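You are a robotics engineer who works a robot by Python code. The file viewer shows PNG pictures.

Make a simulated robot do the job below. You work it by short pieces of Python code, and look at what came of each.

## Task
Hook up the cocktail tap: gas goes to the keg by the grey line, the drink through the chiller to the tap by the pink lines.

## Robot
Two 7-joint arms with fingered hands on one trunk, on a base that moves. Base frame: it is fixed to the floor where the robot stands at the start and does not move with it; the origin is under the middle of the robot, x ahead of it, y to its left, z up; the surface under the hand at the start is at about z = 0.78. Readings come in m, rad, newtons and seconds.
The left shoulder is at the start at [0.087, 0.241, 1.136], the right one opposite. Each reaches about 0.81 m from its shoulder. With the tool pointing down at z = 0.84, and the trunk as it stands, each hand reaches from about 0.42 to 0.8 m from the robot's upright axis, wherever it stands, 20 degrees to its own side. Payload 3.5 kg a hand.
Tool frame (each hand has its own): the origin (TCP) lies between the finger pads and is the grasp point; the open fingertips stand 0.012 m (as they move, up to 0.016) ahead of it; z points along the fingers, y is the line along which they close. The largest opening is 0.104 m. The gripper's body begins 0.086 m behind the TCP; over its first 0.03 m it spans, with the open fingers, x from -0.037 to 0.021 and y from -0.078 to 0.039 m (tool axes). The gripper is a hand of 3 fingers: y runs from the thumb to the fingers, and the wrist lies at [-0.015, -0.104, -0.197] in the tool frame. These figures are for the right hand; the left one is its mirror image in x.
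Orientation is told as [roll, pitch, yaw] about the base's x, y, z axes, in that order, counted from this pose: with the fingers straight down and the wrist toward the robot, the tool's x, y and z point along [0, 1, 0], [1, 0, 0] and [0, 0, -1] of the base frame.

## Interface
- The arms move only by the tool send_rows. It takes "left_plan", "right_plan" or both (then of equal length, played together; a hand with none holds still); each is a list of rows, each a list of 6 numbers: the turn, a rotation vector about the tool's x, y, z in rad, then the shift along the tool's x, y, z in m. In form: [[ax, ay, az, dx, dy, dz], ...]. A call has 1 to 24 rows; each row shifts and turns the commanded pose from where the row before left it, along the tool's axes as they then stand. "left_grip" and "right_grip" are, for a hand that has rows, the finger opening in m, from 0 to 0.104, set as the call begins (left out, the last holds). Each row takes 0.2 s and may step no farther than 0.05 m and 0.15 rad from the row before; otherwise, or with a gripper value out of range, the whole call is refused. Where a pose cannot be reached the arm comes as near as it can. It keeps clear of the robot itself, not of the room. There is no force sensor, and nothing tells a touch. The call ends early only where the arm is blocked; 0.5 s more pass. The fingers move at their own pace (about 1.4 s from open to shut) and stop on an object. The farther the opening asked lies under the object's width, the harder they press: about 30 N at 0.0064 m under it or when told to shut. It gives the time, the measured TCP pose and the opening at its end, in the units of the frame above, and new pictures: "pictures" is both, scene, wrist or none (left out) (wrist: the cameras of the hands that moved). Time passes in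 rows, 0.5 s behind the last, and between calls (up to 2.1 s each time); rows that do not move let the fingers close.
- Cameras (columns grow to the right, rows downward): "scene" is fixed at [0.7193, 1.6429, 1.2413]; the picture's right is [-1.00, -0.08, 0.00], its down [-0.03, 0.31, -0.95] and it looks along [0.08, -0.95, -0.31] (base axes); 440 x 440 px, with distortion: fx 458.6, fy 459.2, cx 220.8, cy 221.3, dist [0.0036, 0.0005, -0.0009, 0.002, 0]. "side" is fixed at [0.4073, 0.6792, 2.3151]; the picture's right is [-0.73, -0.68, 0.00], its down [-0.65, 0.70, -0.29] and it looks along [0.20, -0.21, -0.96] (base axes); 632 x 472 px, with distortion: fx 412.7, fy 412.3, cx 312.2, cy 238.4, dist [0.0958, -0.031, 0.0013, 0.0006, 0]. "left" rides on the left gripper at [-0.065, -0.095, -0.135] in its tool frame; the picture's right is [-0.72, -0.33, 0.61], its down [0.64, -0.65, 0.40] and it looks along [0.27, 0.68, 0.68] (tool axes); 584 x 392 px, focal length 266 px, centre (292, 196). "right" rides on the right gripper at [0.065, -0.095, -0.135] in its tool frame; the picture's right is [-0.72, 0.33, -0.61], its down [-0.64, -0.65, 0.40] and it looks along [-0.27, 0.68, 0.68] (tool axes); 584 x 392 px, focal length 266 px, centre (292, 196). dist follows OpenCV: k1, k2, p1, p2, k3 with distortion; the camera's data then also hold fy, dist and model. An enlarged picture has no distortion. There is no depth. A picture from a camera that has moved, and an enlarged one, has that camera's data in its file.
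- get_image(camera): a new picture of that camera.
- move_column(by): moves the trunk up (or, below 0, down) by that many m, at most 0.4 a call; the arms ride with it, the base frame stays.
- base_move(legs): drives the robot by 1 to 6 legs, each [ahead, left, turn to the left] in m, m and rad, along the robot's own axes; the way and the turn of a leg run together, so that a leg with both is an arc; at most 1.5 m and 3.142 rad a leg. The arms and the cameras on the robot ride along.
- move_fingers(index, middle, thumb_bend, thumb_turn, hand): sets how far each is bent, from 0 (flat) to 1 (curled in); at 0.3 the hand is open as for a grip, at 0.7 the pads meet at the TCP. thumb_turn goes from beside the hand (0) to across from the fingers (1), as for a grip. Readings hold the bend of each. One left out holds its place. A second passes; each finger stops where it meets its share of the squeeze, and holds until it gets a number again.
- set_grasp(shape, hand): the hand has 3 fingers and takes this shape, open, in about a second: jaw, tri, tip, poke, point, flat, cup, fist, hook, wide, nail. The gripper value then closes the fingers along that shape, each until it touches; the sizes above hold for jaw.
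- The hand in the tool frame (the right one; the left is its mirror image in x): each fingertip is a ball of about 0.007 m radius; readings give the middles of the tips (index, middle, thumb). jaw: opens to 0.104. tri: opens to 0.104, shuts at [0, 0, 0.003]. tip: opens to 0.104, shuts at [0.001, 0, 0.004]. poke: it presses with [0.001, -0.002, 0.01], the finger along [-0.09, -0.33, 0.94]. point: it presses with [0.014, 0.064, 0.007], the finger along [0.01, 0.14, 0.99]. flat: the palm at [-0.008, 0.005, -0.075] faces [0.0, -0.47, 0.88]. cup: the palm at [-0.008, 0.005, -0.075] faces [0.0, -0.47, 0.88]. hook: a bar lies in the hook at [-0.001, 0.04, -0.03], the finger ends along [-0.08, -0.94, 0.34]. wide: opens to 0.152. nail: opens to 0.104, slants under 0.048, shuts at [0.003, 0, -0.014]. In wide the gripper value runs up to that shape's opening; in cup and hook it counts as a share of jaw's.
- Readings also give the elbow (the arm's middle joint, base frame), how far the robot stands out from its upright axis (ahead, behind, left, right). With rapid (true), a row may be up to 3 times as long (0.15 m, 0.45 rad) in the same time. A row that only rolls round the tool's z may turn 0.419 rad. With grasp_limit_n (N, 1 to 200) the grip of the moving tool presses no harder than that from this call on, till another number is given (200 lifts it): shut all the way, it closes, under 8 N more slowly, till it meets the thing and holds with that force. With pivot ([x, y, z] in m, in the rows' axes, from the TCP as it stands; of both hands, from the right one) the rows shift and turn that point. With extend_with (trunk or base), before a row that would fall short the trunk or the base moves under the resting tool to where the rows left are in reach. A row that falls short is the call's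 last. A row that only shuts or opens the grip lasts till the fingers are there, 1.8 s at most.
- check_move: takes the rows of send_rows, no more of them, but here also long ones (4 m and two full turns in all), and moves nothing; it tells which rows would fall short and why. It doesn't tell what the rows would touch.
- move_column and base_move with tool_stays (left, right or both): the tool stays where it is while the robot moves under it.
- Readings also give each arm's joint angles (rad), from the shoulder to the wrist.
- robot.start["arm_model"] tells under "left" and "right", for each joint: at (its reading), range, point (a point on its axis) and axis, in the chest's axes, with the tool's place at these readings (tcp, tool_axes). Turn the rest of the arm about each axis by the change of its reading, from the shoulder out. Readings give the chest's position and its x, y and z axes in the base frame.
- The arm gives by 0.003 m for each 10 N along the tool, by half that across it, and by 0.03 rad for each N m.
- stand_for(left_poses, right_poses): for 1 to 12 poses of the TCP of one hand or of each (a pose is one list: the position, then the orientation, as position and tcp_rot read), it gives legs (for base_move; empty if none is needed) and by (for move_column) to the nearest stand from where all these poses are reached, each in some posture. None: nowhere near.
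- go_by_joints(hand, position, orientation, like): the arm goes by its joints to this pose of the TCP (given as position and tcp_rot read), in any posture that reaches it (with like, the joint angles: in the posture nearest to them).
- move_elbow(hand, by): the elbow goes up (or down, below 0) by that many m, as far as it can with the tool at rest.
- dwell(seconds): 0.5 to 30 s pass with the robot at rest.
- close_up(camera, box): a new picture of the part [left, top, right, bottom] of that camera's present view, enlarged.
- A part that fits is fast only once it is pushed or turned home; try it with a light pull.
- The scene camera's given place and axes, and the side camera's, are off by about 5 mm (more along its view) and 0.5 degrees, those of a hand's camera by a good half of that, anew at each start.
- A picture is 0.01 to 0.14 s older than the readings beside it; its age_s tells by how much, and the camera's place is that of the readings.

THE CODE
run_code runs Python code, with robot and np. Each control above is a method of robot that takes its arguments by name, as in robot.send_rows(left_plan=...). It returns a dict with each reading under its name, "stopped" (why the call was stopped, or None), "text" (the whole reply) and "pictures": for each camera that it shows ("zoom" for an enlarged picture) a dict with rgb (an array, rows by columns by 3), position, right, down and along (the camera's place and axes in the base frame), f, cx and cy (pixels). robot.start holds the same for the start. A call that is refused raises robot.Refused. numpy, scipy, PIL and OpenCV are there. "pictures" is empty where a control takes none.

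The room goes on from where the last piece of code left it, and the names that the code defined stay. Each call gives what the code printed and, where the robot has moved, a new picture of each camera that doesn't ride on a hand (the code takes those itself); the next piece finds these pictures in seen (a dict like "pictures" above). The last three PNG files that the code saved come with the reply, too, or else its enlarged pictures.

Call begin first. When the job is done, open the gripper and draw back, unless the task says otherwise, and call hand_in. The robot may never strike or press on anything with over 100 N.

Request:
begin()

```text
The code runs in /workdir/runs/start0.
time: 0.0
left_position: [0.5775, 0.0802, 1.1446]
left_tcp_rot: [0.001, 0.0, 0.001]
left_opening: 0.1036
left_shape: jaw
left_bend: [0.3, 0.3, 0.3, 0.97]
left_fingertips: [[-0.0058, 0.0583, 0.0035], [0.0103, 0.0594, 0.004], [-0.0002, -0.0593, 0.0012]]
left_joint angles: [1.742, 0.204, -0.803, 1.517, 0.806, -2.011, 0.871]
left_elbow: [0.3853, 0.282, 1.1535]
right_position: [0.4324, -0.3724, 1.0109]
right_tcp_rot: [0.0, 0.0, 0.0]
right_opening: 0.1038
right_shape: jaw
right_bend: [0.3, 0.3, 0.3, 0.97]
right_fingertips: [[0.0061, 0.0579, 0.0027], [-0.0106, 0.0593, 0.0049], [0.0012, -0.0591, 0.0023]]
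right_joint angles: [0.574, 1.025, 0.22, 2.299, 1.115, -1.857, 0.527]
right_elbow: [0.1701, -0.5037, 1.0078]
trunk travel left (down, up): [-0.234, 0.52]
robot x, y, heading: [0.0063, -0.0004, -0.001]
stands out: [0.653, 0.24, 0.353, 0.578]
chest position: [0.0672, -0.0008, 1.14]
chest axes: [[0.9825, 0.0, -0.1863], [0.0, 1.0, 0.0], [0.1863, 0.0, 0.9825]]
at 0 s; pictures: scene, side
```

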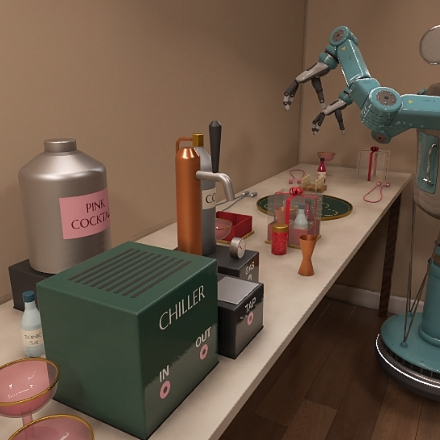

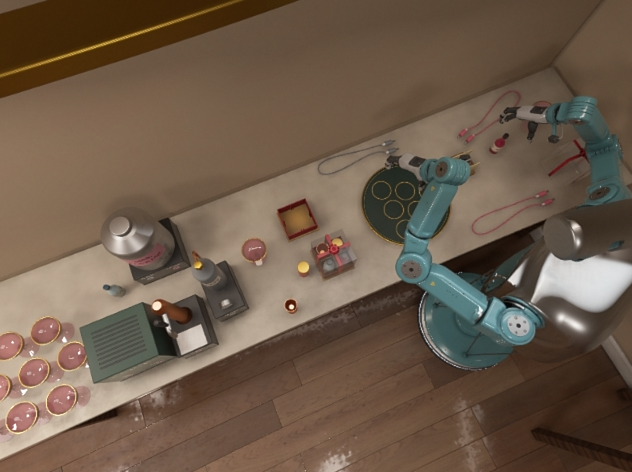

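```python
import numpy as np, cv2
from PIL import Image
print(robot.start.keys())
print(robot.start['arm_model'])
def save(p,name,scale=1):
    im=Image.fromarray(p['rgb'])
    if scale!=1: im=im.resize((int(im.width*scale),int(im.height*scale)),Image.LANCZOS)
    im.save(name)
r=robot.close_up(camera='side',box=[60,180,280,400]); print(r['text']); save(r['pictures']['zoom'],'a.png')
print({k:v for k,v in r['pictures']['zoom'].items() if k!='rgb'}, r['pictures']['zoom']['rgb'].shape)
r=robot.close_up(camera='side',box=[300,70,600,290]); save(r['pictures']['zoom'],'b.png')
r=robot.close_up(camera='scene',box=[0,110,330,440]); save(r['pictures']['zoom'],'c.png')
```

```text
dict_keys(['stopped', 'text', 'time', 'left_position', 'left_tcp_rot', 'left_opening', 'left_shape', 'left_bend', 'left_fingertips', 'left_joint angles', 'left_elbow', 'right_position', 'right_tcp_rot', 'right_opening', 'right_shape', 'right_bend', 'right_fingertips', 'right_joint angles', 'right_elbow', 'trunk travel left (down, up)', 'robot x, y, heading', 'stands out', 'chest position', 'chest axes', 'pictures', 'arm_model'])
{'left': {'at': [1.74219, 0.20333, -0.80303, 1.51634, 0.80669, -2.0101, 0.87127], 'range': [[-1.15192, 2.96706], [-0.40143, 2.56563], [-2.56563, 2.56563], [0.03491, 2.51327], [-2.86234, 2.86234], [-2.00713, 2.00713], [-3.00197, 3.00197]], 'point': [[0.02, 0.1735, 0.0], [0.02, 0.2405, 0.0], [0.1073, 0.2588, 0.0151], [0.3118, 0.2812, 0.0708], [0.3463, 0.2264, 0.1383], [0.3609, 0.0953, 0.2741], [0.4016, 0.0953, 0.2371]], 'axis': [[0.0, -1.0, 0.0], [-0.1706, 0.0, 0.9853], [-0.965, -0.202, -0.1671], [0.2609, -0.6802, -0.685], [-0.0772, 0.6926, -0.7172], [-0.5143, -0.6439, -0.5665], [-0.7402, -0.0003, 0.6724]], 'slides': [False, False, False, False, False, False, False], 'tcp': [0.5003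, 0.0802, 0.0998], 'tool_axes': [[-0.0003, 1.0, 0.0002], [0.9825, 0.0003, 0.1865], [0.1865, 0.0002, -0.9825]]}, 'right': {'at': [0.57352, 1.02381, 0.21956, 2.2986, 1.11457, -1.85668, 0.52779], 'range': [[-1.15192, 2.96706], [-0.40143, 2.56563], [-2.56563, 2.56563], [0.03491, 2.51327], [-2.86234, 2.86234], [-2.00713, 2.00713], [-3.00197, 3.00197]], 'point': [[0.02, -0.1735, 0.0], [0.02, -0.2405, 0.0], [0.0455, -0.3178, -0.0395], [0.1258, -0.5014, -0.1121], [0.1767, -0.4788, -0.0368], [0.2427, -0.3872, 0.1152], [0.2834, -0.3873, 0.0782]], 'axis': [[0.0, -1.0, 0.0], [-0.84, 0.0, -0.5426], [0.2822, -0.8541, -0.4369], [-0.6353, -0.5076, 0.582], [0.349, 0.4836, 0.8027], [0.3386, -0.8638, 0.3732], [0.7399, -0.0006, -0.6727]], 'slides': [False, False, False, False, False, False, False], 'tcp': [0.3821, -0.3723, -0.0592], 'tool_axes': [[0.0002, 1.0, -0.0006], [0.9825, 0.0, 0.1861], [0.1861, -0.0007, -0.9825]]}}
2.17 times; it has an f, cx and cy of its own
{'position': array([0.4073, 0.6792, 2.3151]), 'right': array([-0.7348, -0.6782,  0.    ]), 'down': array([-0.6489,  0.7031, -0.2907]), 'along': array([ 0.1972, -0.2136, -0.9568]), 'f': 895.7, 'cx': 616.1, 'cy': 126.6, 'age_s': 0.097} (472, 632, 3)
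at 0 s; pictures: a.png, b.png, c.png
```

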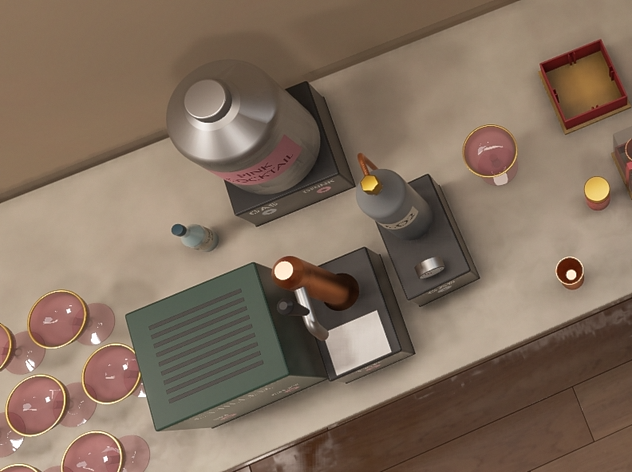

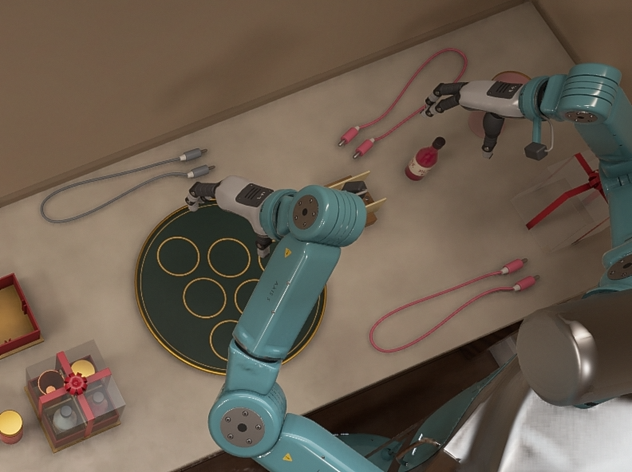

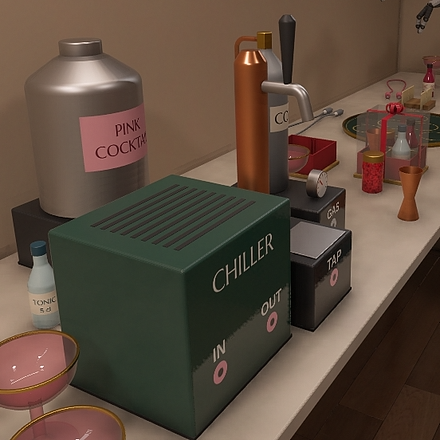

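```python
def ray(p,u,v):
    f=p['f']; fy=p.get('fy',f)
    if 'dist' in p and p['dist'] is not None:
        K=np.array([[f,0,p['cx']],[0,fy,p['cy']],[0,0,1]])
        xy=cv2.undistortPoints(np.array([[[u,v]]],float),K,np.array(p['dist'],float))[0,0]
    else: xy=np.array([(u-p['cx'])/f,(v-p['cy'])/fy])
    d=np.array(p['along'])+xy[0]*np.array(p['right'])+xy[1]*np.array(p['down'])
    return np.array(p['position']),d/np.linalg.norm(d)
def onz(p,u,v,z):
    o,d=ray(p,u,v); return o+d*(z-o[2])/d[2]
def proj(p,X):
    X=np.array(X,float)-p['position']; z=X@p['along']; x=X@p['right']/z; y=X@p['down']/z
    if 'dist' in p and p['dist'] is not None:
        k=p['dist']; r2=x*x+y*y; s=1+k[0]*r2+k[1]*r2*r2
        x,y=x*s+2*k[2]*x*y+k[3]*(r2+2*x*x), y*s+k[2]*(r2+2*y*y)+2*k[3]*x*y
    return np.array([p['cx']+p['f']*x,p['cy']+p.get('fy',p['f'])*y])
def tri(obs):
    A=np.zeros((3,3));b=np.zeros(3);R=[]
    for p,u,v in obs:
        o,d=ray(p,u,v); M=np.eye(3)-np.outer(d,d); A+=M;b+=M@o;R.append((o,d))
    X=np.linalg.solve(A,b)
    return X,[float(np.linalg.norm(np.cross(X-o,d))) for o,d in R]
np.set_printoptions(precision=4,suppress=True,linewidth=150)
S=robot.start['pictures']
print({k:v for k,v in S['side'].items() if k!='rgb'})
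for n,(u,v) in dict(cornerFar=(555,68),frontedge1=(180,378),frontedge2=(440,264),back1=(0,274),back2=(300,169),grey1=(392,145),grey2=(394,153),greyloop=(319,168),pinkA1=(462,134),pinkA2=(470,139),pinkAloop=(515,91),pinkB1=(545,193),pinkB2=(550,202),pinkBloop=(474,230)).items():
    print(n,onz(S['side'],u,v,0.78))
z1=robot.close_up(camera='side',box=[130,240,260,340])['pictures']['zoom']; save(z1,'a.png',1.5)
z2=robot.close_up(camera='side',box=[100,300,230,400])['pictures']['zoom']; save(z2,'b.png',1.5)
z3=robot.close_up(camera='scene',box=[140,250,300,410])['pictures']['zoom']; save(z3,'c.png',2)
```

```text
{'position': array([0.4073, 0.6792, 2.3151]), 'right': array([-0.7348, -0.6782,  0.    ]), 'down': array([-0.6489,  0.7031, -0.2907]), 'along': array([ 0.1972, -0.2136, -0.9568]), 'f': 412.7, 'cx': 312.2, 'cy': 238.4, 'fy': 412.3, 'dist': array([ 0.0958, -0.031 ,  0.0013,  0.0006,  0.    ]), 'model': 'radial', 'age_s': 0.097}
cornerFar [ 0.4799 -0.9234  0.78  ]
frontedge1 [0.7175 1.0188 0.78  ]
frontedge2 [0.3003 0.0832 0.78  ]
back1 [1.4681 1.2066 0.78  ]
back2 [0.9617 0.1522 0.78  ]
grey1 [ 0.7555 -0.185   0.78  ]
grey2 [ 0.7259 -0.1623  0.78  ]
greyloop [0.9076 0.0962 0.78  ]
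pinkA1 [ 0.5752 -0.4159  0.78  ]
pinkA2 [ 0.5371 -0.4189  0.78  ]
pinkAloop [ 0.5369 -0.7232  0.78  ]
pinkB1 [ 0.1812 -0.418   0.78  ]
pinkB2 [ 0.1461 -0.3988  0.78  ]
pinkBloop [ 0.2884 -0.1118  0.78  ]
at 0 s; pictures: a.png, b.png, c.png
```

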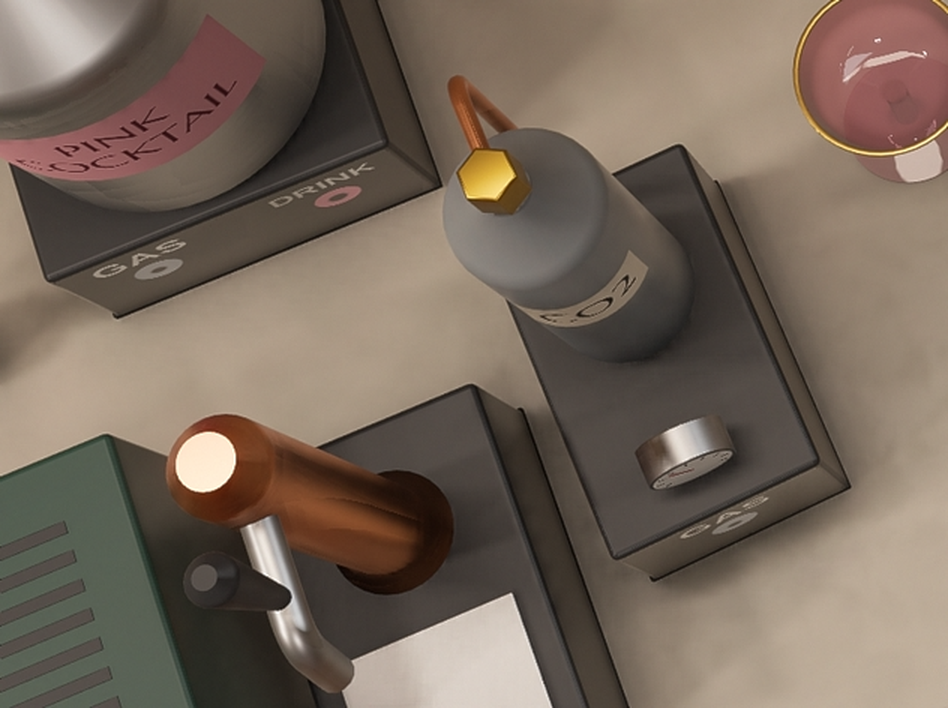

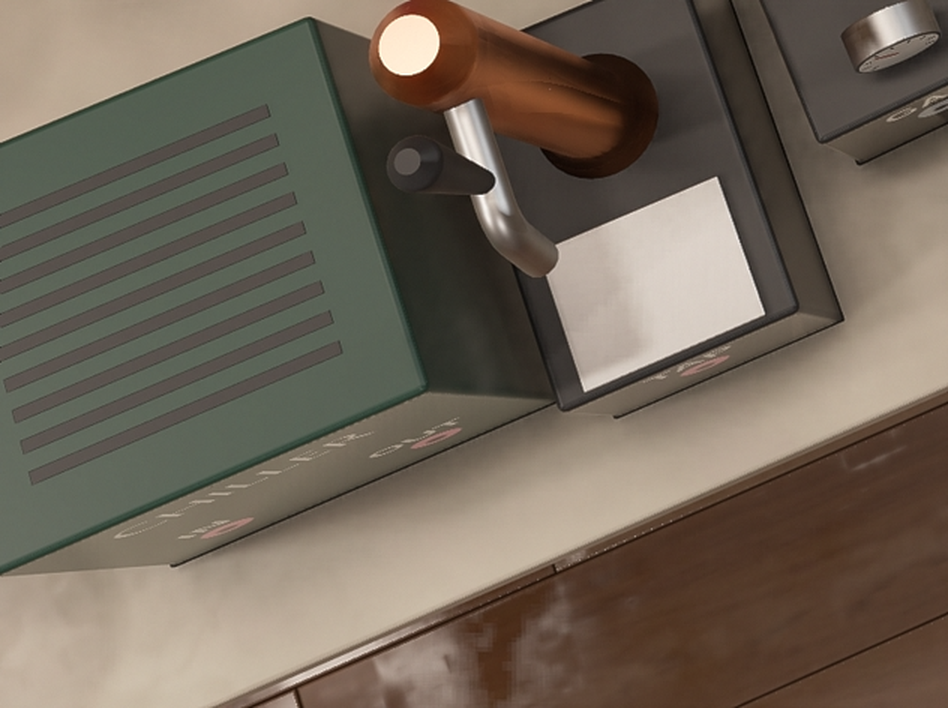

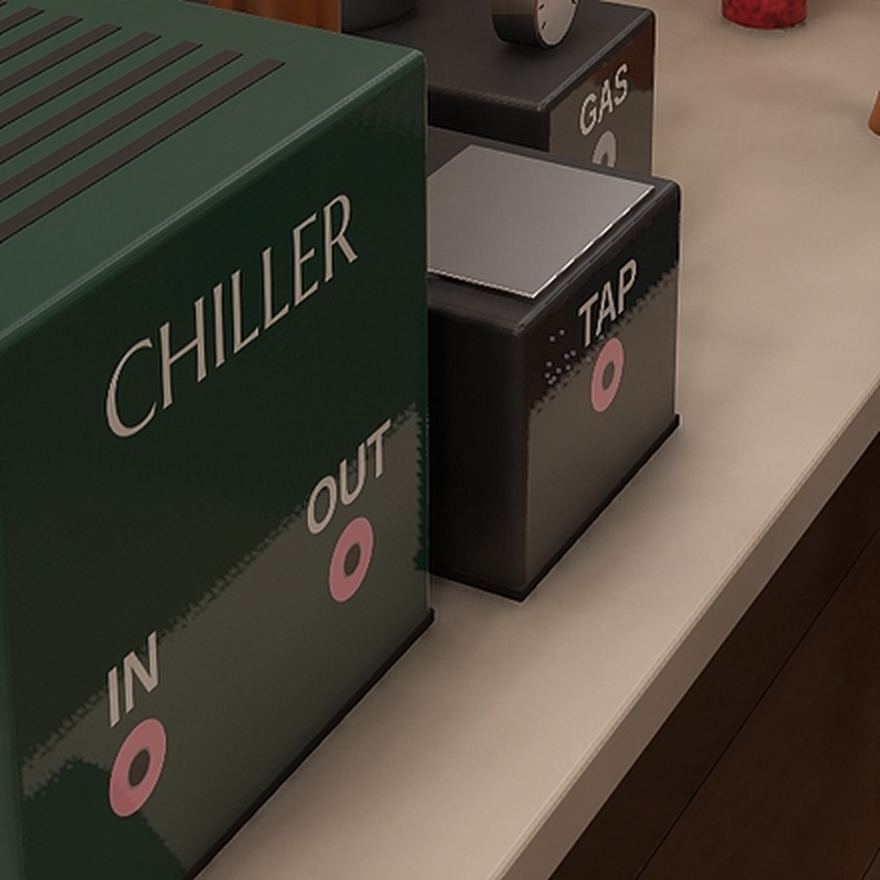

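```python
def Z(p,u,v,s): return (p,u/s,v/s)
a=onz(z2,215/1.5,706/1.5,0.78); b=onz(z2,945/1.5,393/1.5,0.78); print('edge',a,b)
c1=onz(z2,173/1.5,567/1.5,0.78); c2=onz(z2,555/1.5,404/1.5,0.78); print('chiller',c1,c2,np.degrees(np.arctan2(*(c1-c2)[:2])))
t1=onz(z2,615/1.5,418/1.5,0.78); t2=onz(z2,844/1.5,321/1.5,0.78); print('tap',t1,t2,np.degrees(np.arctan2(*(t1-t2)[:2])))
g1=onz(z1,652/1.5,580/1.5,0.78); g2=onz(z1,851/1.5,487/1.5,0.78); print('gas',g1,g2,np.degrees(np.arctan2(*(g1-g2)[:2])))
k1=onz(z1,115/1.5,318/1.5,0.78); k2=onz(z1,441/1.5,187/1.5,0.78); print('keg',k1,k2,np.degrees(np.arctan2(*(k1-k2)[:2])))
print('IN',tri([Z(z2,228,528,1.5),Z(z3,138,767,2)]))
print('OUT',tri([Z(z2,435,438,1.5),Z(z3,351,559,2)]))
print('TAP',tri([Z(z2,705,366,1.5),Z(z3,607,374,2)]))
print('GAS',tri([Z(z1,735,524,1.5),Z(z3,604,160,2)]))
print('tapcorner',tri([Z(z2,844,321,1.5),Z(z3,679,424,2)]),tri([Z(z2,615,418,1.5),Z(z3,523,600,2)]))
print('chilltop',tri([Z(z2,426,390,1.5),Z(z3,424,50,2)]))
print('taptop',tri([Z(z2,798,308,1.5),Z(z3,680,180,2)]))
z4=robot.close_up(camera='side',box=[310,115,415,195])['pictures']['zoom']; save(z4,'a.png',1.5)
z5=robot.close_up(camera='side',box=[440,75,560,165])['pictures']['zoom']; save(z5,'b.png',1.5)
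z6=robot.close_up(camera='side',box=[460,170,565,250])['pictures']['zoom']; save(z6,'c.png',1.5)
```

```text
edge [0.7935 1.1859 0.78  ] [0.6384 0.8434 0.78  ]
chiller [0.8581 1.1584 0.78  ] [0.7777 0.9792 0.78  ] 24.162747283802148
tap [0.7506 0.9634 0.78  ] [0.7008 0.8535 0.78  ] 24.3998414141758
gas [0.7523 0.7948 0.78  ] [0.7109 0.6919 0.78  ] 21.91984044322979
keg [1.059  0.8927 0.78  ] [0.9851 0.7282 0.78  ] 24.199088557166245
IN (array([0.8404, 1.1158, 0.8225]), [0.00046412008509939123, 0.00046412008509913243])
OUT (array([0.798 , 1.0209, 0.8227]), [0.00017309936115240756, 0.00017309936115201597])
TAP (array([0.7269, 0.9094, 0.8224]), [0.00014752452464018007, 0.00014752452464037583])
GAS (array([0.7318, 0.7442, 0.8221]), [0.00043758083896404355, 0.0004375808389640768])
tapcorner (array([0.7019, 0.8544, 0.7724]), [0.00037309509887122446, 0.00037309509887130176]) (array([0.7515, 0.9647, 0.7732]), [0.0006680001452862281, 0.0006680001452861692])
chilltop (array([0.78  , 0.9779, 0.9634]), [0.0003563161226984967, 0.0003563161226983351])
taptop (array([0.7042, 0.8544, 0.867 ]), [0.00037123240923531966, 0.00037123240923502546])
at 0 s; pictures: a.png, b.png, c.png
```

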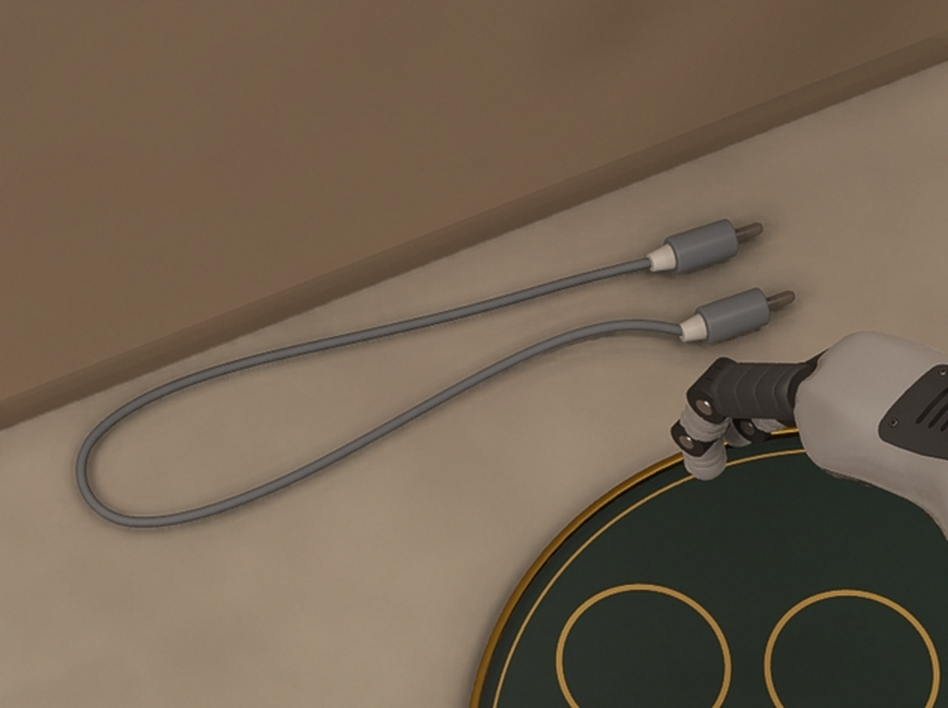

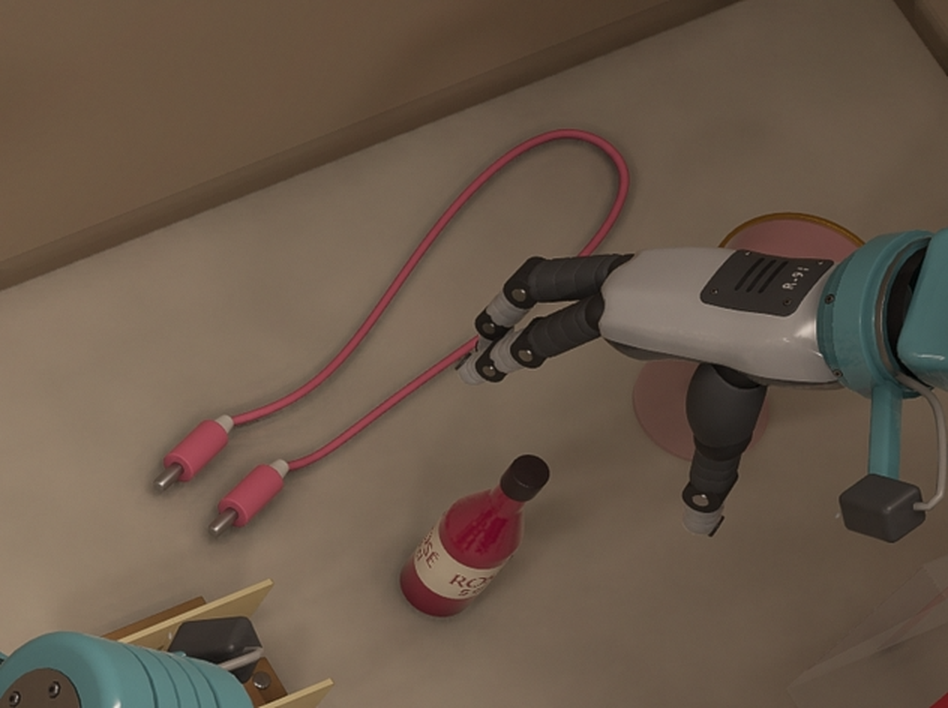

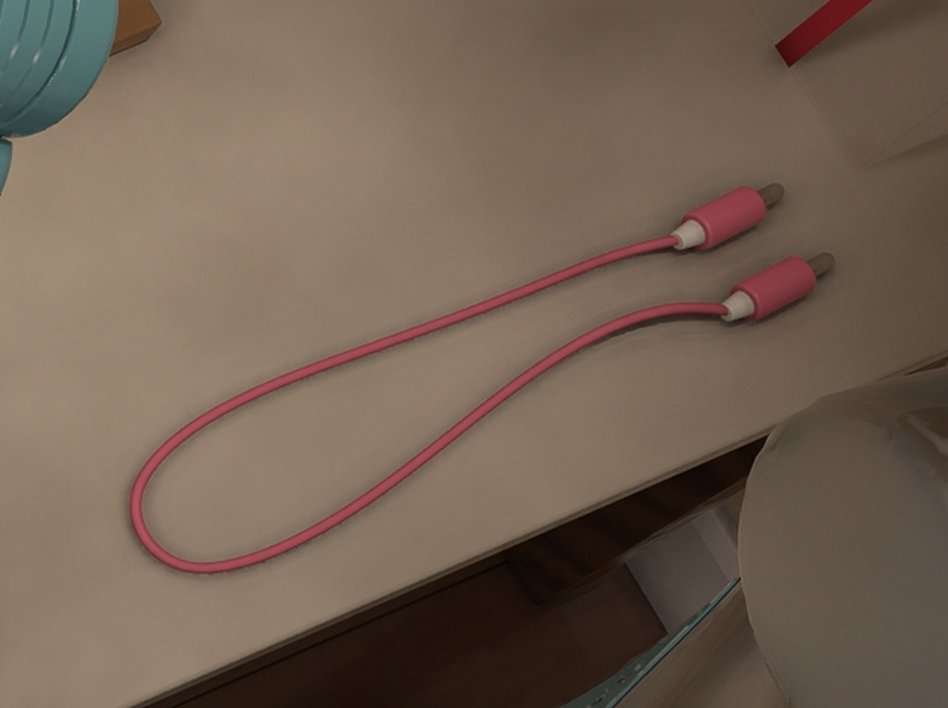

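```python
TH=np.radians(-24.3)
RC=np.array([[np.cos(TH),-np.sin(TH),0],[np.sin(TH),np.cos(TH),0],[0,0,1]])  # counter->base
def C(X): return RC.T@np.array(X,float)
def B(X): return RC@np.array(X,float)
zt=0.774
def cz(p,u,v,z,s=1.5): return C(onz(p,u/s,v/s,z))
print('edge',cz(z2,215,706,zt),cz(z2,945,393,zt),cz(z6,150,700,zt),cz(z6,770,428,zt))
print('back',cz(z4,0,428,zt),cz(z4,945,60,zt))
print('chiller',cz(z2,173,567,zt),cz(z2,555,404,zt),'top',cz(z2,426,390,.963),cz(z2,311,17,.963))
print('tap',cz(z2,615,418,zt),cz(z2,844,321,zt),cz(z1,523,410,zt),'top',cz(z1,473,384,.867))
print('tower',cz(z1,395,532,.867))
print('gas',cz(z1,652,580,zt),cz(z1,851,487,zt),cz(z1,718,182,zt),'top',cz(z1,682,145,.867),cz(z1,818,462,.867),cz(z1,612,558,.867))
print('keg',cz(z1,115,318,zt),cz(z1,441,187,zt),'top',cz(z1,46,282,.867),cz(z1,385,145,.867))
print('keg gas',cz(z1,158,269,.8224),'drink',cz(z1,337,196,.8224))
for n,X in dict(IN=[0.8404, 1.1158, 0.8225],OUT=[0.798 , 1.0209, 0.8227],TAP=[0.7269, 0.9094, 0.8224],GAS=[0.7318, 0.7442, 0.8221]).items(): print(n,C(X))
sc=S['scene']; sd=S['side']
print('tower top',C(tri([Z(z1,206,461,1.5),(sc,187,148)])[0]))
print('handle top',C(tri([Z(z1,204,578,1.5),(sc,215,121)])[0]))
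print('co2 top',C(tri([Z(z1,490,176,1.5),(sc,198,134)])[0]))
print('keg top',C(tri([(sd,120,225),(sc,60,140)])[0]))
print('tonic top',C(tri([(sd,106,286),(sc,28,293)])[0]))
print('jigger top',C(tri([(sd,290,305),(sc,307,236)])[0]))
print('jar top',C(tri([(sd,303,268),(sc,280,226)])[0]))
def L(p,pts,z=0.777):
    P=np.array([cz(p,u,v,z) for u,v in pts]); return np.linalg.norm(np.diff(P,axis=0),axis=1).sum()
print('grey len',L(z4,[(652,263),(550,288),(420,322),(300,349),(200,374),(130,408),(92,440),(80,475),(95,507),(140,523),(200,513),(300,473),(400,421),(500,366),(570,337),(630,324),(683,330)]))
print('pinkA len',L(z5,[(230,421),(290,399),(340,358),(400,280),(460,200),(520,148),(565,133),(605,145),(625,180),(610,225),(585,252),(475,343),(380,410),(320,452),(287,466)]))
print('pinkB len',L(z6,[(676,240),(590,264),(480,308),(380,345),(280,381),(200,422),(150,468),(134,510),(155,552),(205,569),(270,553),(350,510),(440,443),(530,375),(600,332),(670,310),(725,311)]))
for n,p,pts in [('grey1',z4,[(762,228),(735,236),(670,254),(650,262)]),('grey2',z4,[(794,295),(767,304),(702,324),(682,331)]),('A1',z5,[(157,488),(177,469),(218,429),(231,420)]),('A2',z5,[(212,532),(231,514),(274,475),(287,465)]),('B1',z6,[(783,189),(758,200),(695,231),(676,240)]),('B2',z6,[(832,259),(807,272),(745,302),(725,311)])]:
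    P=np.array([cz(p,u,v,0.783) for u,v in pts]); print(n,P[:,:2].ravel(),np.linalg.norm(np.diff(P,axis=0),axis=1))
```

```text
edge [0.2358 1.4098 0.774 ] [0.2353 1.0323 0.774 ] [0.2428 0.0522 0.774 ] [ 0.245  -0.2615  0.774 ]
back [0.8245 0.4901 0.774 ] [ 0.8273 -0.0017  0.774 ]
chiller [0.3062 1.4113 0.774 ] [0.3066 1.2141 0.774 ] top [0.3082 1.2122 0.963 ] [0.4866 1.2124 0.963 ]
tap [0.2884 1.1885 0.774 ] [0.2882 1.0674 0.774 ] [0.4691 1.068  0.774 ] top [0.4682 1.0697 0.867 ]
tower [0.4141 1.1275 0.867 ]
gas [0.3596 1.0349 0.774 ] [0.3642 0.9237 0.774 ] [0.5447 0.9325 0.774 ] top [0.5426 0.934  0.867 ] [0.3655 0.9261 0.867 ] [0.361  1.0343 0.867 ]
keg [0.5998 1.2512 0.774 ] [0.6001 1.0702 0.774 ] top [0.6002 1.2498 0.867 ] [0.6013 1.0723 0.867 ]
keg gas [0.5999 1.209  0.8224] drink [0.6007 1.1125 0.8224]
IN [0.3068 1.3628 0.8225]
OUT [0.3072 1.2588 0.8227]
TAP [0.2883 1.128  0.8224]
GAS [0.3607 0.9794 0.8221]
tower top [0.4149 1.1298 1.1186]
handle top [0.359  1.1297 1.1668]
co2 top [0.4814 0.9857 1.1226]
keg top [0.691  1.1596 1.1176]
tonic top [0.6116 1.3345 0.8839]
jigger top [0.3035 0.7809 0.8675]
jar top [0.411  0.6871 0.8483]
grey len 0.6174837733404548
pinkA len 0.5951461854398703
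pinkB len 0.6157151445368081
grey1 [0.7762 0.123  0.7774 0.1365 0.7808 0.1686 0.7806 0.179 ] [0.0136 0.0323 0.0104]
grey2 [0.7389 0.1248 0.7396 0.1385 0.7421 0.1709 0.7424 0.181 ] [0.0137 0.0325 0.0101]
A1 [ 0.6857 -0.1152  0.6915 -0.1303  0.7041 -0.1618  0.7061 -0.1708] [0.0162 0.0339 0.0092]
A2 [ 0.6516 -0.1291  0.657  -0.1434  0.6685 -0.1755  0.671  -0.1848] [0.0153 0.0341 0.0096]
B1 [ 0.3393 -0.322   0.3391 -0.3088  0.3373 -0.2748  0.3368 -0.2647] [0.0132 0.034  0.0101]
B2 [ 0.3018 -0.3238  0.3009 -0.3102  0.2994 -0.2771  0.2991 -0.2667] [0.0137 0.0331 0.0105]
at 0 s; pictures: none, as the robot has not moved
```

```python
import time
pl=robot.get_image(camera='left'); print(pl['text']); save(pl['pictures']['left'],'a.png',1.6)
pr=robot.get_image(camera='right'); save(pr['pictures']['right'],'b.png',1.6)
z7=robot.close_up(camera='scene',box=[270,15,400,145])['pictures']['zoom']; save(z7,'c.png',2)
print(pr.keys())
```

```text
taken
dict_keys(['stopped', 'text', 'taken', 'pictures'])
at 0 s; pictures: a.png, b.png, c.png
```

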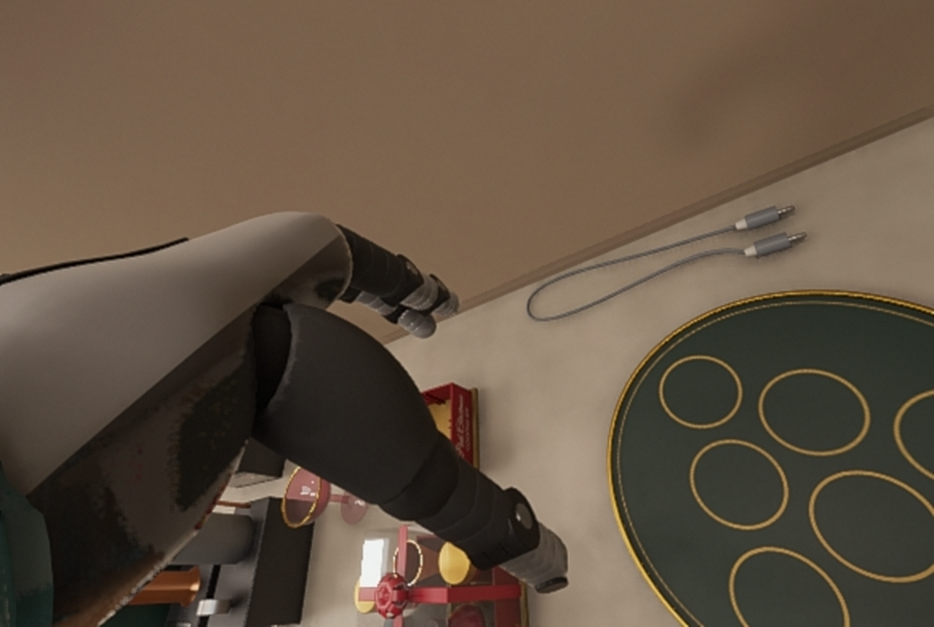

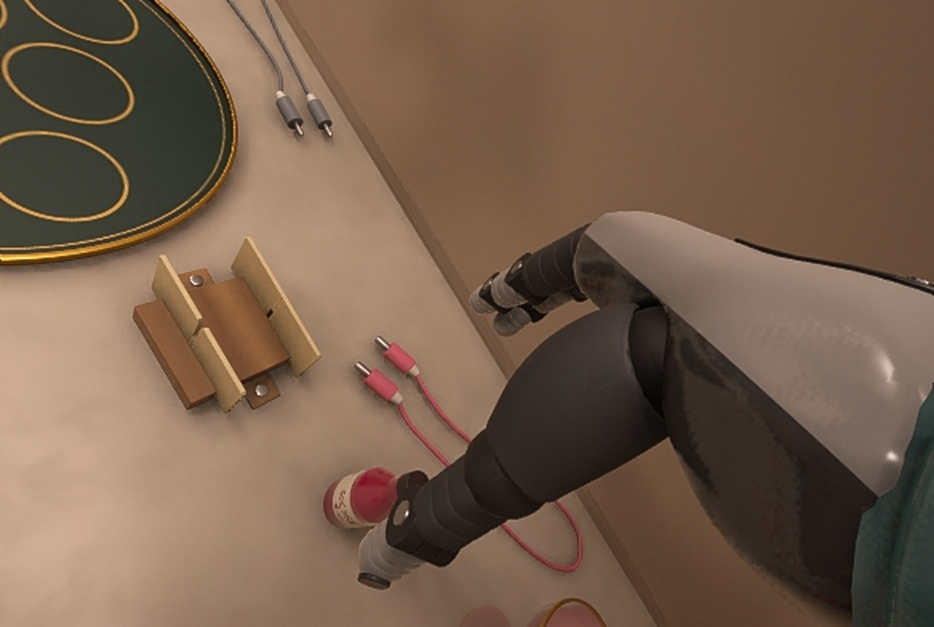

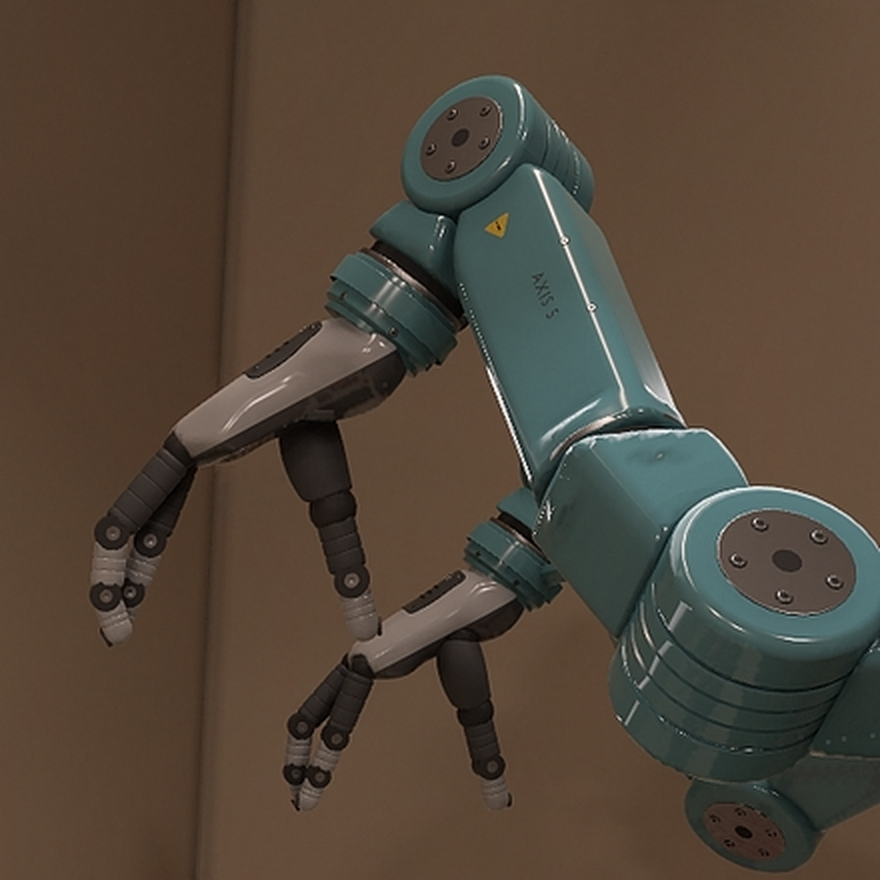

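```python
from scipy.spatial.transform import Rotation as Rot
R0=np.array([[0,1,0],[1,0,0],[0,0,-1]],float).T
def rpy2R(r): return Rot.from_euler('xyz',r).as_matrix()@R0
def R2rpy(R): return Rot.from_matrix(R@R0.T).as_euler('xyz')
ST=dict(robot.start)
def upd(r):
    for k,v in r.items():
        if k not in('pictures',): ST[k]=v
    if r.get('stopped'): print('STOPPED:',r['stopped'])
    return r
def pose(h):  # in counter frame
    return C(ST[h+'_position']),RC.T@rpy2R(ST[h+'_tcp_rot'])
def basepose():
    x,y,t=ST['robot x, y, heading']; p=C([x,y,0]); return np.array([p[0],p[1],t-TH])
def show():
    print('t',ST['time'],'base',basepose()*[1,1,180/np.pi],'chest',C(ST['chest position']),'travel',ST['trunk travel left (down, up)'])
    for h in('left','right'):
        p,R=pose(h); print(h,p,'rpy',np.degrees(R2rpy(R)).round(1),'open',ST[h+'_opening'],'elbow',C(ST[h+'_elbow']),'q',np.array(ST[h+'_joint angles']).round(2))
def base_to(X,Y,deg,**kw):
    b=basepose(); d=np.array([X,Y])-b[:2]; dt=np.radians(deg)-b[2]
    c,s=np.cos(b[2]),np.sin(b[2]); loc=np.array([c*d[0]+s*d[1],-s*d[0]+c*d[1]])
    legs=[]
    if np.linalg.norm(loc)>0.002: legs.append([float(loc[0]),float(loc[1]),0.0])
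    if abs(dt)>0.01: legs.append([0.0,0.0,float(dt)])
    return upd(robot.base_move(legs=legs,**kw))
r=upd(robot.move_column(by=0.25)); show()
r=base_to(-0.03,0.25,0); print(r['text']); show()
```

```text
t 3.6 base [ 0.0059  0.0022 24.2427] chest [0.0085 0.0028 1.3894] travel [-0.484, 0.27]
left [0.4931 0.3121 1.3953] rpy [ 0.1  0.2 24.4] open 0.1036 elbow [0.2077 0.3535 1.3958] q [ 1.55  0.05 -0.64  1.22  0.54 -1.92  0.61]
right [ 0.5455 -0.1608  1.2591] rpy [-0.1  0.1 24.3] open 0.1038 elbow [ 0.3297 -0.4077  1.2944] q [ 0.66  1.11 -0.16  2.1   1.09 -1.67  0.54]
time: 6.8
left_position: [0.6308, 0.0808, 1.3949]
left_tcp_rot: [0.0, 0.004, -0.416]
left_opening: 0.1036
left_shape: jaw
left_bend: [0.3, 0.3, 0.3, 0.97]
left_fingertips: [[-0.0058, 0.0583, 0.0035], [0.0103, 0.0594, 0.004], [-0.0002, -0.0593, 0.0012]]
left_joint angles: [1.548, 0.051, -0.637, 1.218, 0.539, -1.92, 0.611]
left_elbow: [0.4705, 0.3233, 1.3954]
right_position: [0.315, -0.2758, 1.261]
right_tcp_rot: [-0.003, 0.001, -0.418]
right_opening: 0.1038
right_shape: jaw
right_bend: [0.3, 0.3, 0.3, 0.97]
right_fingertips: [[0.0061, 0.0579, 0.0027], [-0.0106, 0.0593, 0.0049], [0.0012, -0.0591, 0.0023]]
right_joint angles: [0.663, 1.107, -0.152, 2.103, 1.089, -1.674, 0.539]
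right_elbow: [-0.0103, -0.2777, 1.2935]
trunk travel left (down, up): [-0.484, 0.27]
robot x, y, heading: [0.0661, 0.2372, -0.418]
stands out: [0.653, 0.24, 0.31, 0.584]
chest position: [0.0782, 0.2359, 1.3903]
chest axes: [[0.9143, -0.4042, -0.0274], [0.4043, 0.9146, -0.0005], [0.0252, -0.0107, 0.9996]]
t 6.8 base [-0.0374  0.2434  0.3504] chest [-0.0258  0.2472  1.3903] travel [-0.484, 0.27]
left [0.5417 0.3332 1.3949] rpy [0.  0.2 0.5] open 0.1036 elbow [0.2958 0.4883 1.3954] q [ 1.55  0.05 -0.64  1.22  0.54 -1.92  0.61]
right [ 0.4006 -0.1217  1.261 ] rpy [-0.2  0.1  0.4] open 0.1038 elbow [ 0.1049 -0.2573  1.2935] q [ 0.66  1.11 -0.15  2.1   1.09 -1.67  0.54]
at 7 s; pictures: scene, side
```

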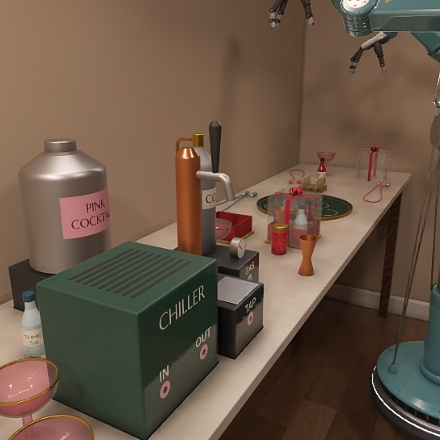

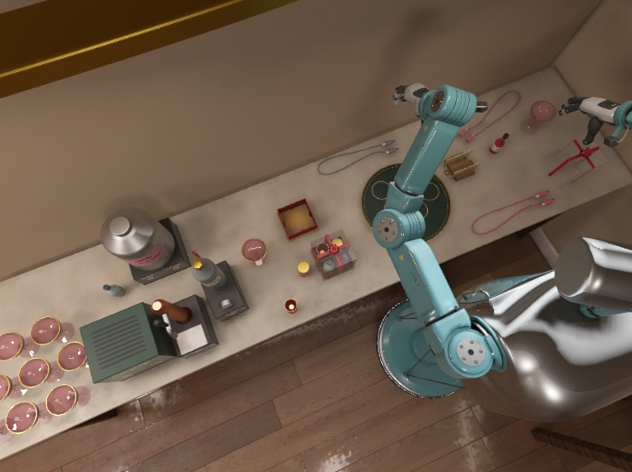

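```python
for z in (0,0.45,0.75,1.0): print(z,C(onz(sd,535,432,z)),C(onz(sd,630,465,z)))
for z in (1.4,1.6,1.8,2.0): print('shelf',z,C(onz(sd,0,97,z)),C(onz(sd,300,0,z)),C(onz(sd,0,77,z)))
print('legs', C(onz(sd,110,412,0)))
save(robot.close_up(camera='side',box=[440,320,632,472])['pictures']['zoom'],'a.png',1.3)
save(robot.close_up(camera='side',box=[380,40,632,240])['pictures']['zoom'],'b.png',1.5)
```

```text
0 [-0.615  -0.1125  0.    ] [-0.8962 -0.4445  0.    ]
0.45 [-0.4776  0.0622  0.45  ] [-0.7042 -0.2052  0.45  ]
0.75 [-0.3861  0.1788  0.75  ] [-0.5761 -0.0456  0.75  ]
1.0 [-0.3097  0.2759  1.    ] [-0.4695  0.0873  1.    ]
shelf 1.4 [0.9837 1.2429 1.4   ] [0.9871 0.4431 1.4   ] [1.0408 1.2306 1.4   ]
shelf 1.6 [0.7887 1.1432 1.6   ] [0.7914 0.5182 1.6   ] [0.8334 1.1335 1.6   ]
shelf 1.8 [0.5938 1.0435 1.8   ] [0.5957 0.5933 1.8   ] [0.6259 1.0365 1.8   ]
shelf 2.0 [0.3988 0.9438 2.    ] [0.4    0.6683 2.    ] [0.4185 0.9395 2.    ]
legs [0.2951 1.8102 0.    ]
at 7 s; pictures: a.png, b.png
```

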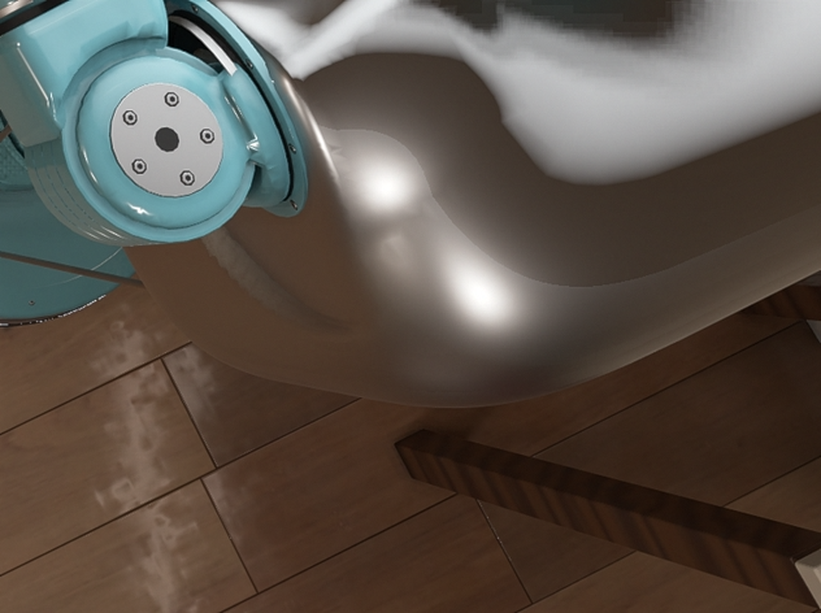

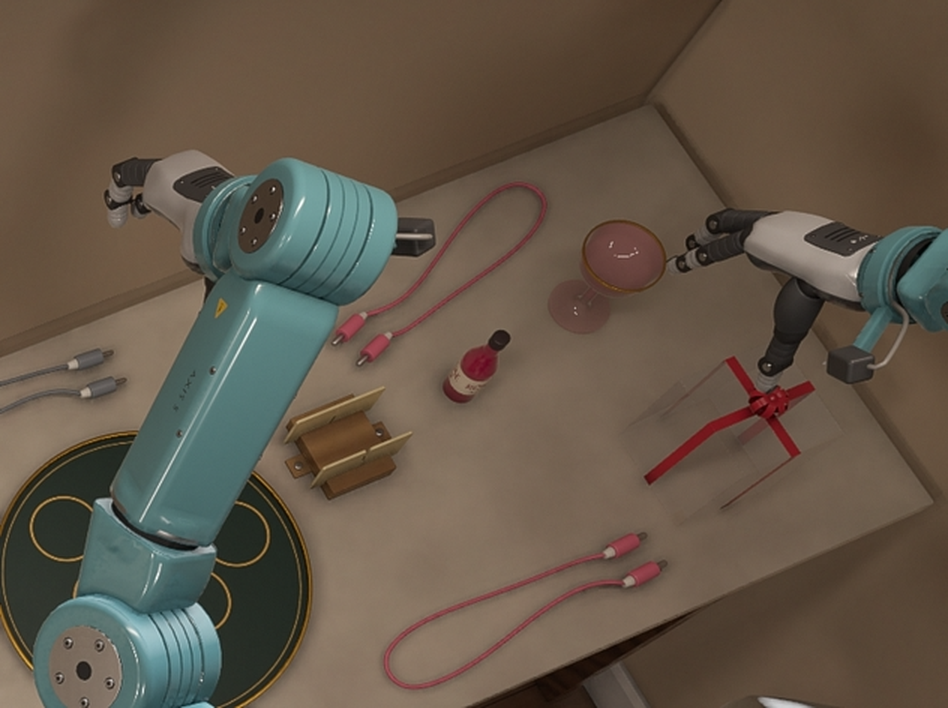

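```python
AM=robot.start['arm_model']
def fk_chest(h,q):
    m=AM[h]; R=np.eye(3); t=np.zeros(3); pts=[];axs=[]; Ts=[]
    for i in range(7):
        a=np.array(m['axis'][i]);a/=np.linalg.norm(a);p=np.array(m['point'][i])
        pts.append(R@p+t); axs.append(R@a)
        Ri=Rot.from_rotvec(a*(q[i]-m['at'][i])).as_matrix()
        t=R@(p-Ri@p)+t; R=R@Ri; Ts.append((R,t))
    return R@np.array(m['tcp'])+t, R@np.array(m['tool_axes']).T, np.array(pts), np.array(axs)
def chest(): return C(ST['chest position']), RC.T@np.array(ST['chest axes']).T
def fk(h,q,ch=None):
    cp,cR=ch if ch is not None else chest()
    p,R,pts,axs=fk_chest(h,q); return cp+cR@p,cR@R,cp+pts@cR.T,axs@cR.T
for h in('left','right'):
    p,R,pts,axs=fk(h,ST[h+'_joint angles']); print(p-pose(h)[0],pts[3]-C(ST[h+'_elbow']))
def mkrows(p0,Ra,wps,step=0.02,astep=0.08):
    rows=[];p=p0.copy();R=Ra.copy()
    for (p1,R1) in wps:
        p1=np.array(p1,float); rv=Rot.from_matrix(R.T@R1).as_rotvec()
        n=max(1,int(np.ceil(max(np.linalg.norm(p1-p)/step,np.linalg.norm(rv)/astep)-1e-6)))
        dp=(p1-p)/n
        for i in range(n):
            rows.append([float(x) for x in np.r_[rv/n,R.T@dp]]); R=R@Rot.from_rotvec(rv/n).as_matrix(); p=p+dp
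    return rows
def E(r,p,y): return rpy2R(np.radians([r,p,y]))
def move(h,wps,step=0.03,astep=0.1,grip=None,start=None,quiet=False,**kw):
    if isinstance(wps,tuple): wps=[wps]
    p0,Ra=start if start is not None else pose(h)
    rows=mkrows(p0,Ra,wps,step,astep)
    for i in range(0,len(rows),24):
        a={h+'_plan':rows[i:i+24]}
        if grip is not None and i==0: a[h+'_grip']=grip
        r=upd(robot.send_rows(**a,**kw))
        if r['stopped']: print(r['text'][:600]); break
    p,R=pose(h); e=np.array(wps[-1][0])-p
    if not quiet: print(h,'at',p,'err mm',(e*1000).round(1),'rot err',np.degrees(Rot.from_matrix(R.T@wps[-1][1]).magnitude()).round(2),'open',ST[h+'_opening'],'q',np.array(ST[h+'_joint angles']).round(2))
    return r
def check(h,wps,step=0.03,astep=0.1):
    if isinstance(wps,tuple): wps=[wps]
    rows=mkrows(*pose(h),wps,1.0,1.0)
    t=robot.check_move(**{h+'_plan':rows})['text']; print(t); return t
def pic(cam,name=None,s=1.6):
    p=robot.get_image(camera=cam)['pictures'][cam]; p['_s']=s
    if name: save(p,name,s)
    return p
def zoom(cam,box,name=None,s=1.5):
    p=robot.close_up(camera=cam,box=[int(round(b)) for b in box])['pictures']['zoom']; p['_s']=s
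    if name: save(p,name,s)
    return p
def O(p,u,v): return (p,(u+0.5)/p['_s']-0.5,(v+0.5)/p['_s']-0.5)
def T(*obs):
    X,res=tri([O(*o) for o in obs]); return C(X),np.round(np.array(res)*1000,1)
r=base_to(-0.05,1.12,0); show()
check('left',([0.42,1.42,1.28],E(0,0,0)))
check('right',([0.42,0.95,1.30],E(0,0,0)))
```

```text
[-0.0007 -0.0006  0.0005] [-0.0006  0.0003  0.0022]
[-0.0018 -0.0002  0.0003] [-0.0014 -0.0029  0.0016]
t 11.5 base [-0.0504  1.1131  0.3504] chest [-0.0398  1.1103  1.39  ] travel [-0.484, 0.27]
left [0.5273 1.1945 1.3947] rpy [0.  0.1 0.5] open 0.1036 elbow [0.2807 1.3511 1.3967] q [ 1.55  0.05 -0.64  1.22  0.54 -1.92  0.61]
right [0.3868 0.7406 1.2602] rpy [-0.2  0.1  0.4] open 0.1038 elbow [0.0926 0.604  1.2964] q [ 0.66  1.11 -0.15  2.1   1.09 -1.67  0.54]
every row is in reach
left fingertips at the last pose, as now bent (base frame): [[1.018, 1.093, 1.277], [1.026, 1.108, 1.276], [0.914, 1.146, 1.278]]
every row is in reach
right fingertips at the last pose, as now bent (base frame): [[0.828, 0.676, 1.298], [0.822, 0.66, 1.297], [0.719, 0.719, 1.299]]
at 11 s; pictures: scene, side
```

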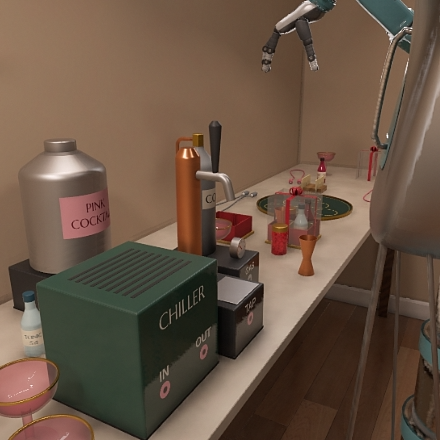

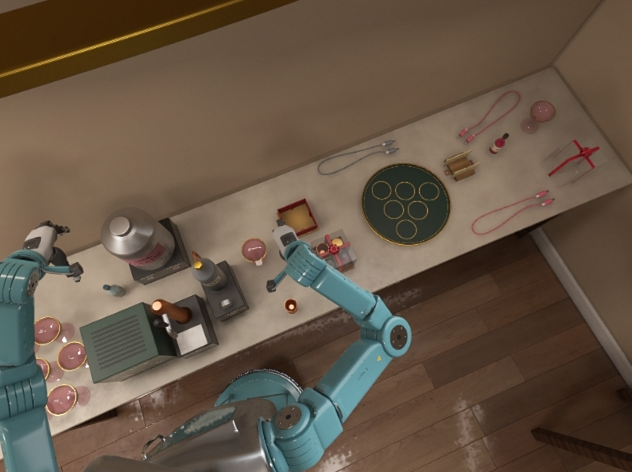

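```python
REF_side=seen['side']; REF_scene=seen['scene']
move('left',([0.42,1.36,1.27],E(0,15,0)))
L1=pic('left','a.png',2)
move('right',([0.40,0.93,1.27],E(0,15,0)))
R1=pic('right','b.png',2)
show()
```

```text
left at [0.4204 1.3631 1.2684] err mm [-0.4 -3.1  1.6] rot err 0.25 open 0.1036 q [ 1.41  0.84 -1.01  1.81  1.23 -1.76  0.82]
right at [0.3979 0.9305 1.2705] err mm [ 2.1 -0.5 -0.5] rot err 0.3 open 0.1038 q [ 1.48  0.73 -1.09  1.91  1.26 -1.81  1.06]
t 15.5 base [-0.0504  1.1134  0.3504] chest [-0.0389  1.1097  1.3935] travel [-0.484, 0.27]
left [0.4206 1.3626 1.2686] rpy [ 0.3 14.9  0. ] open 0.1036 elbow [0.1954 1.5618 1.372 ] q [ 1.43  0.84 -1.03  1.81  1.25 -1.75  0.83]
right [0.3979 0.9305 1.2705] rpy [ 0.1 15.2  0.2] open 0.1038 elbow [0.2237 0.6897 1.3761] q [ 1.48  0.73 -1.09  1.91  1.26 -1.81  1.06]
at 16 s; pictures: scene, side, a.png, b.png
```

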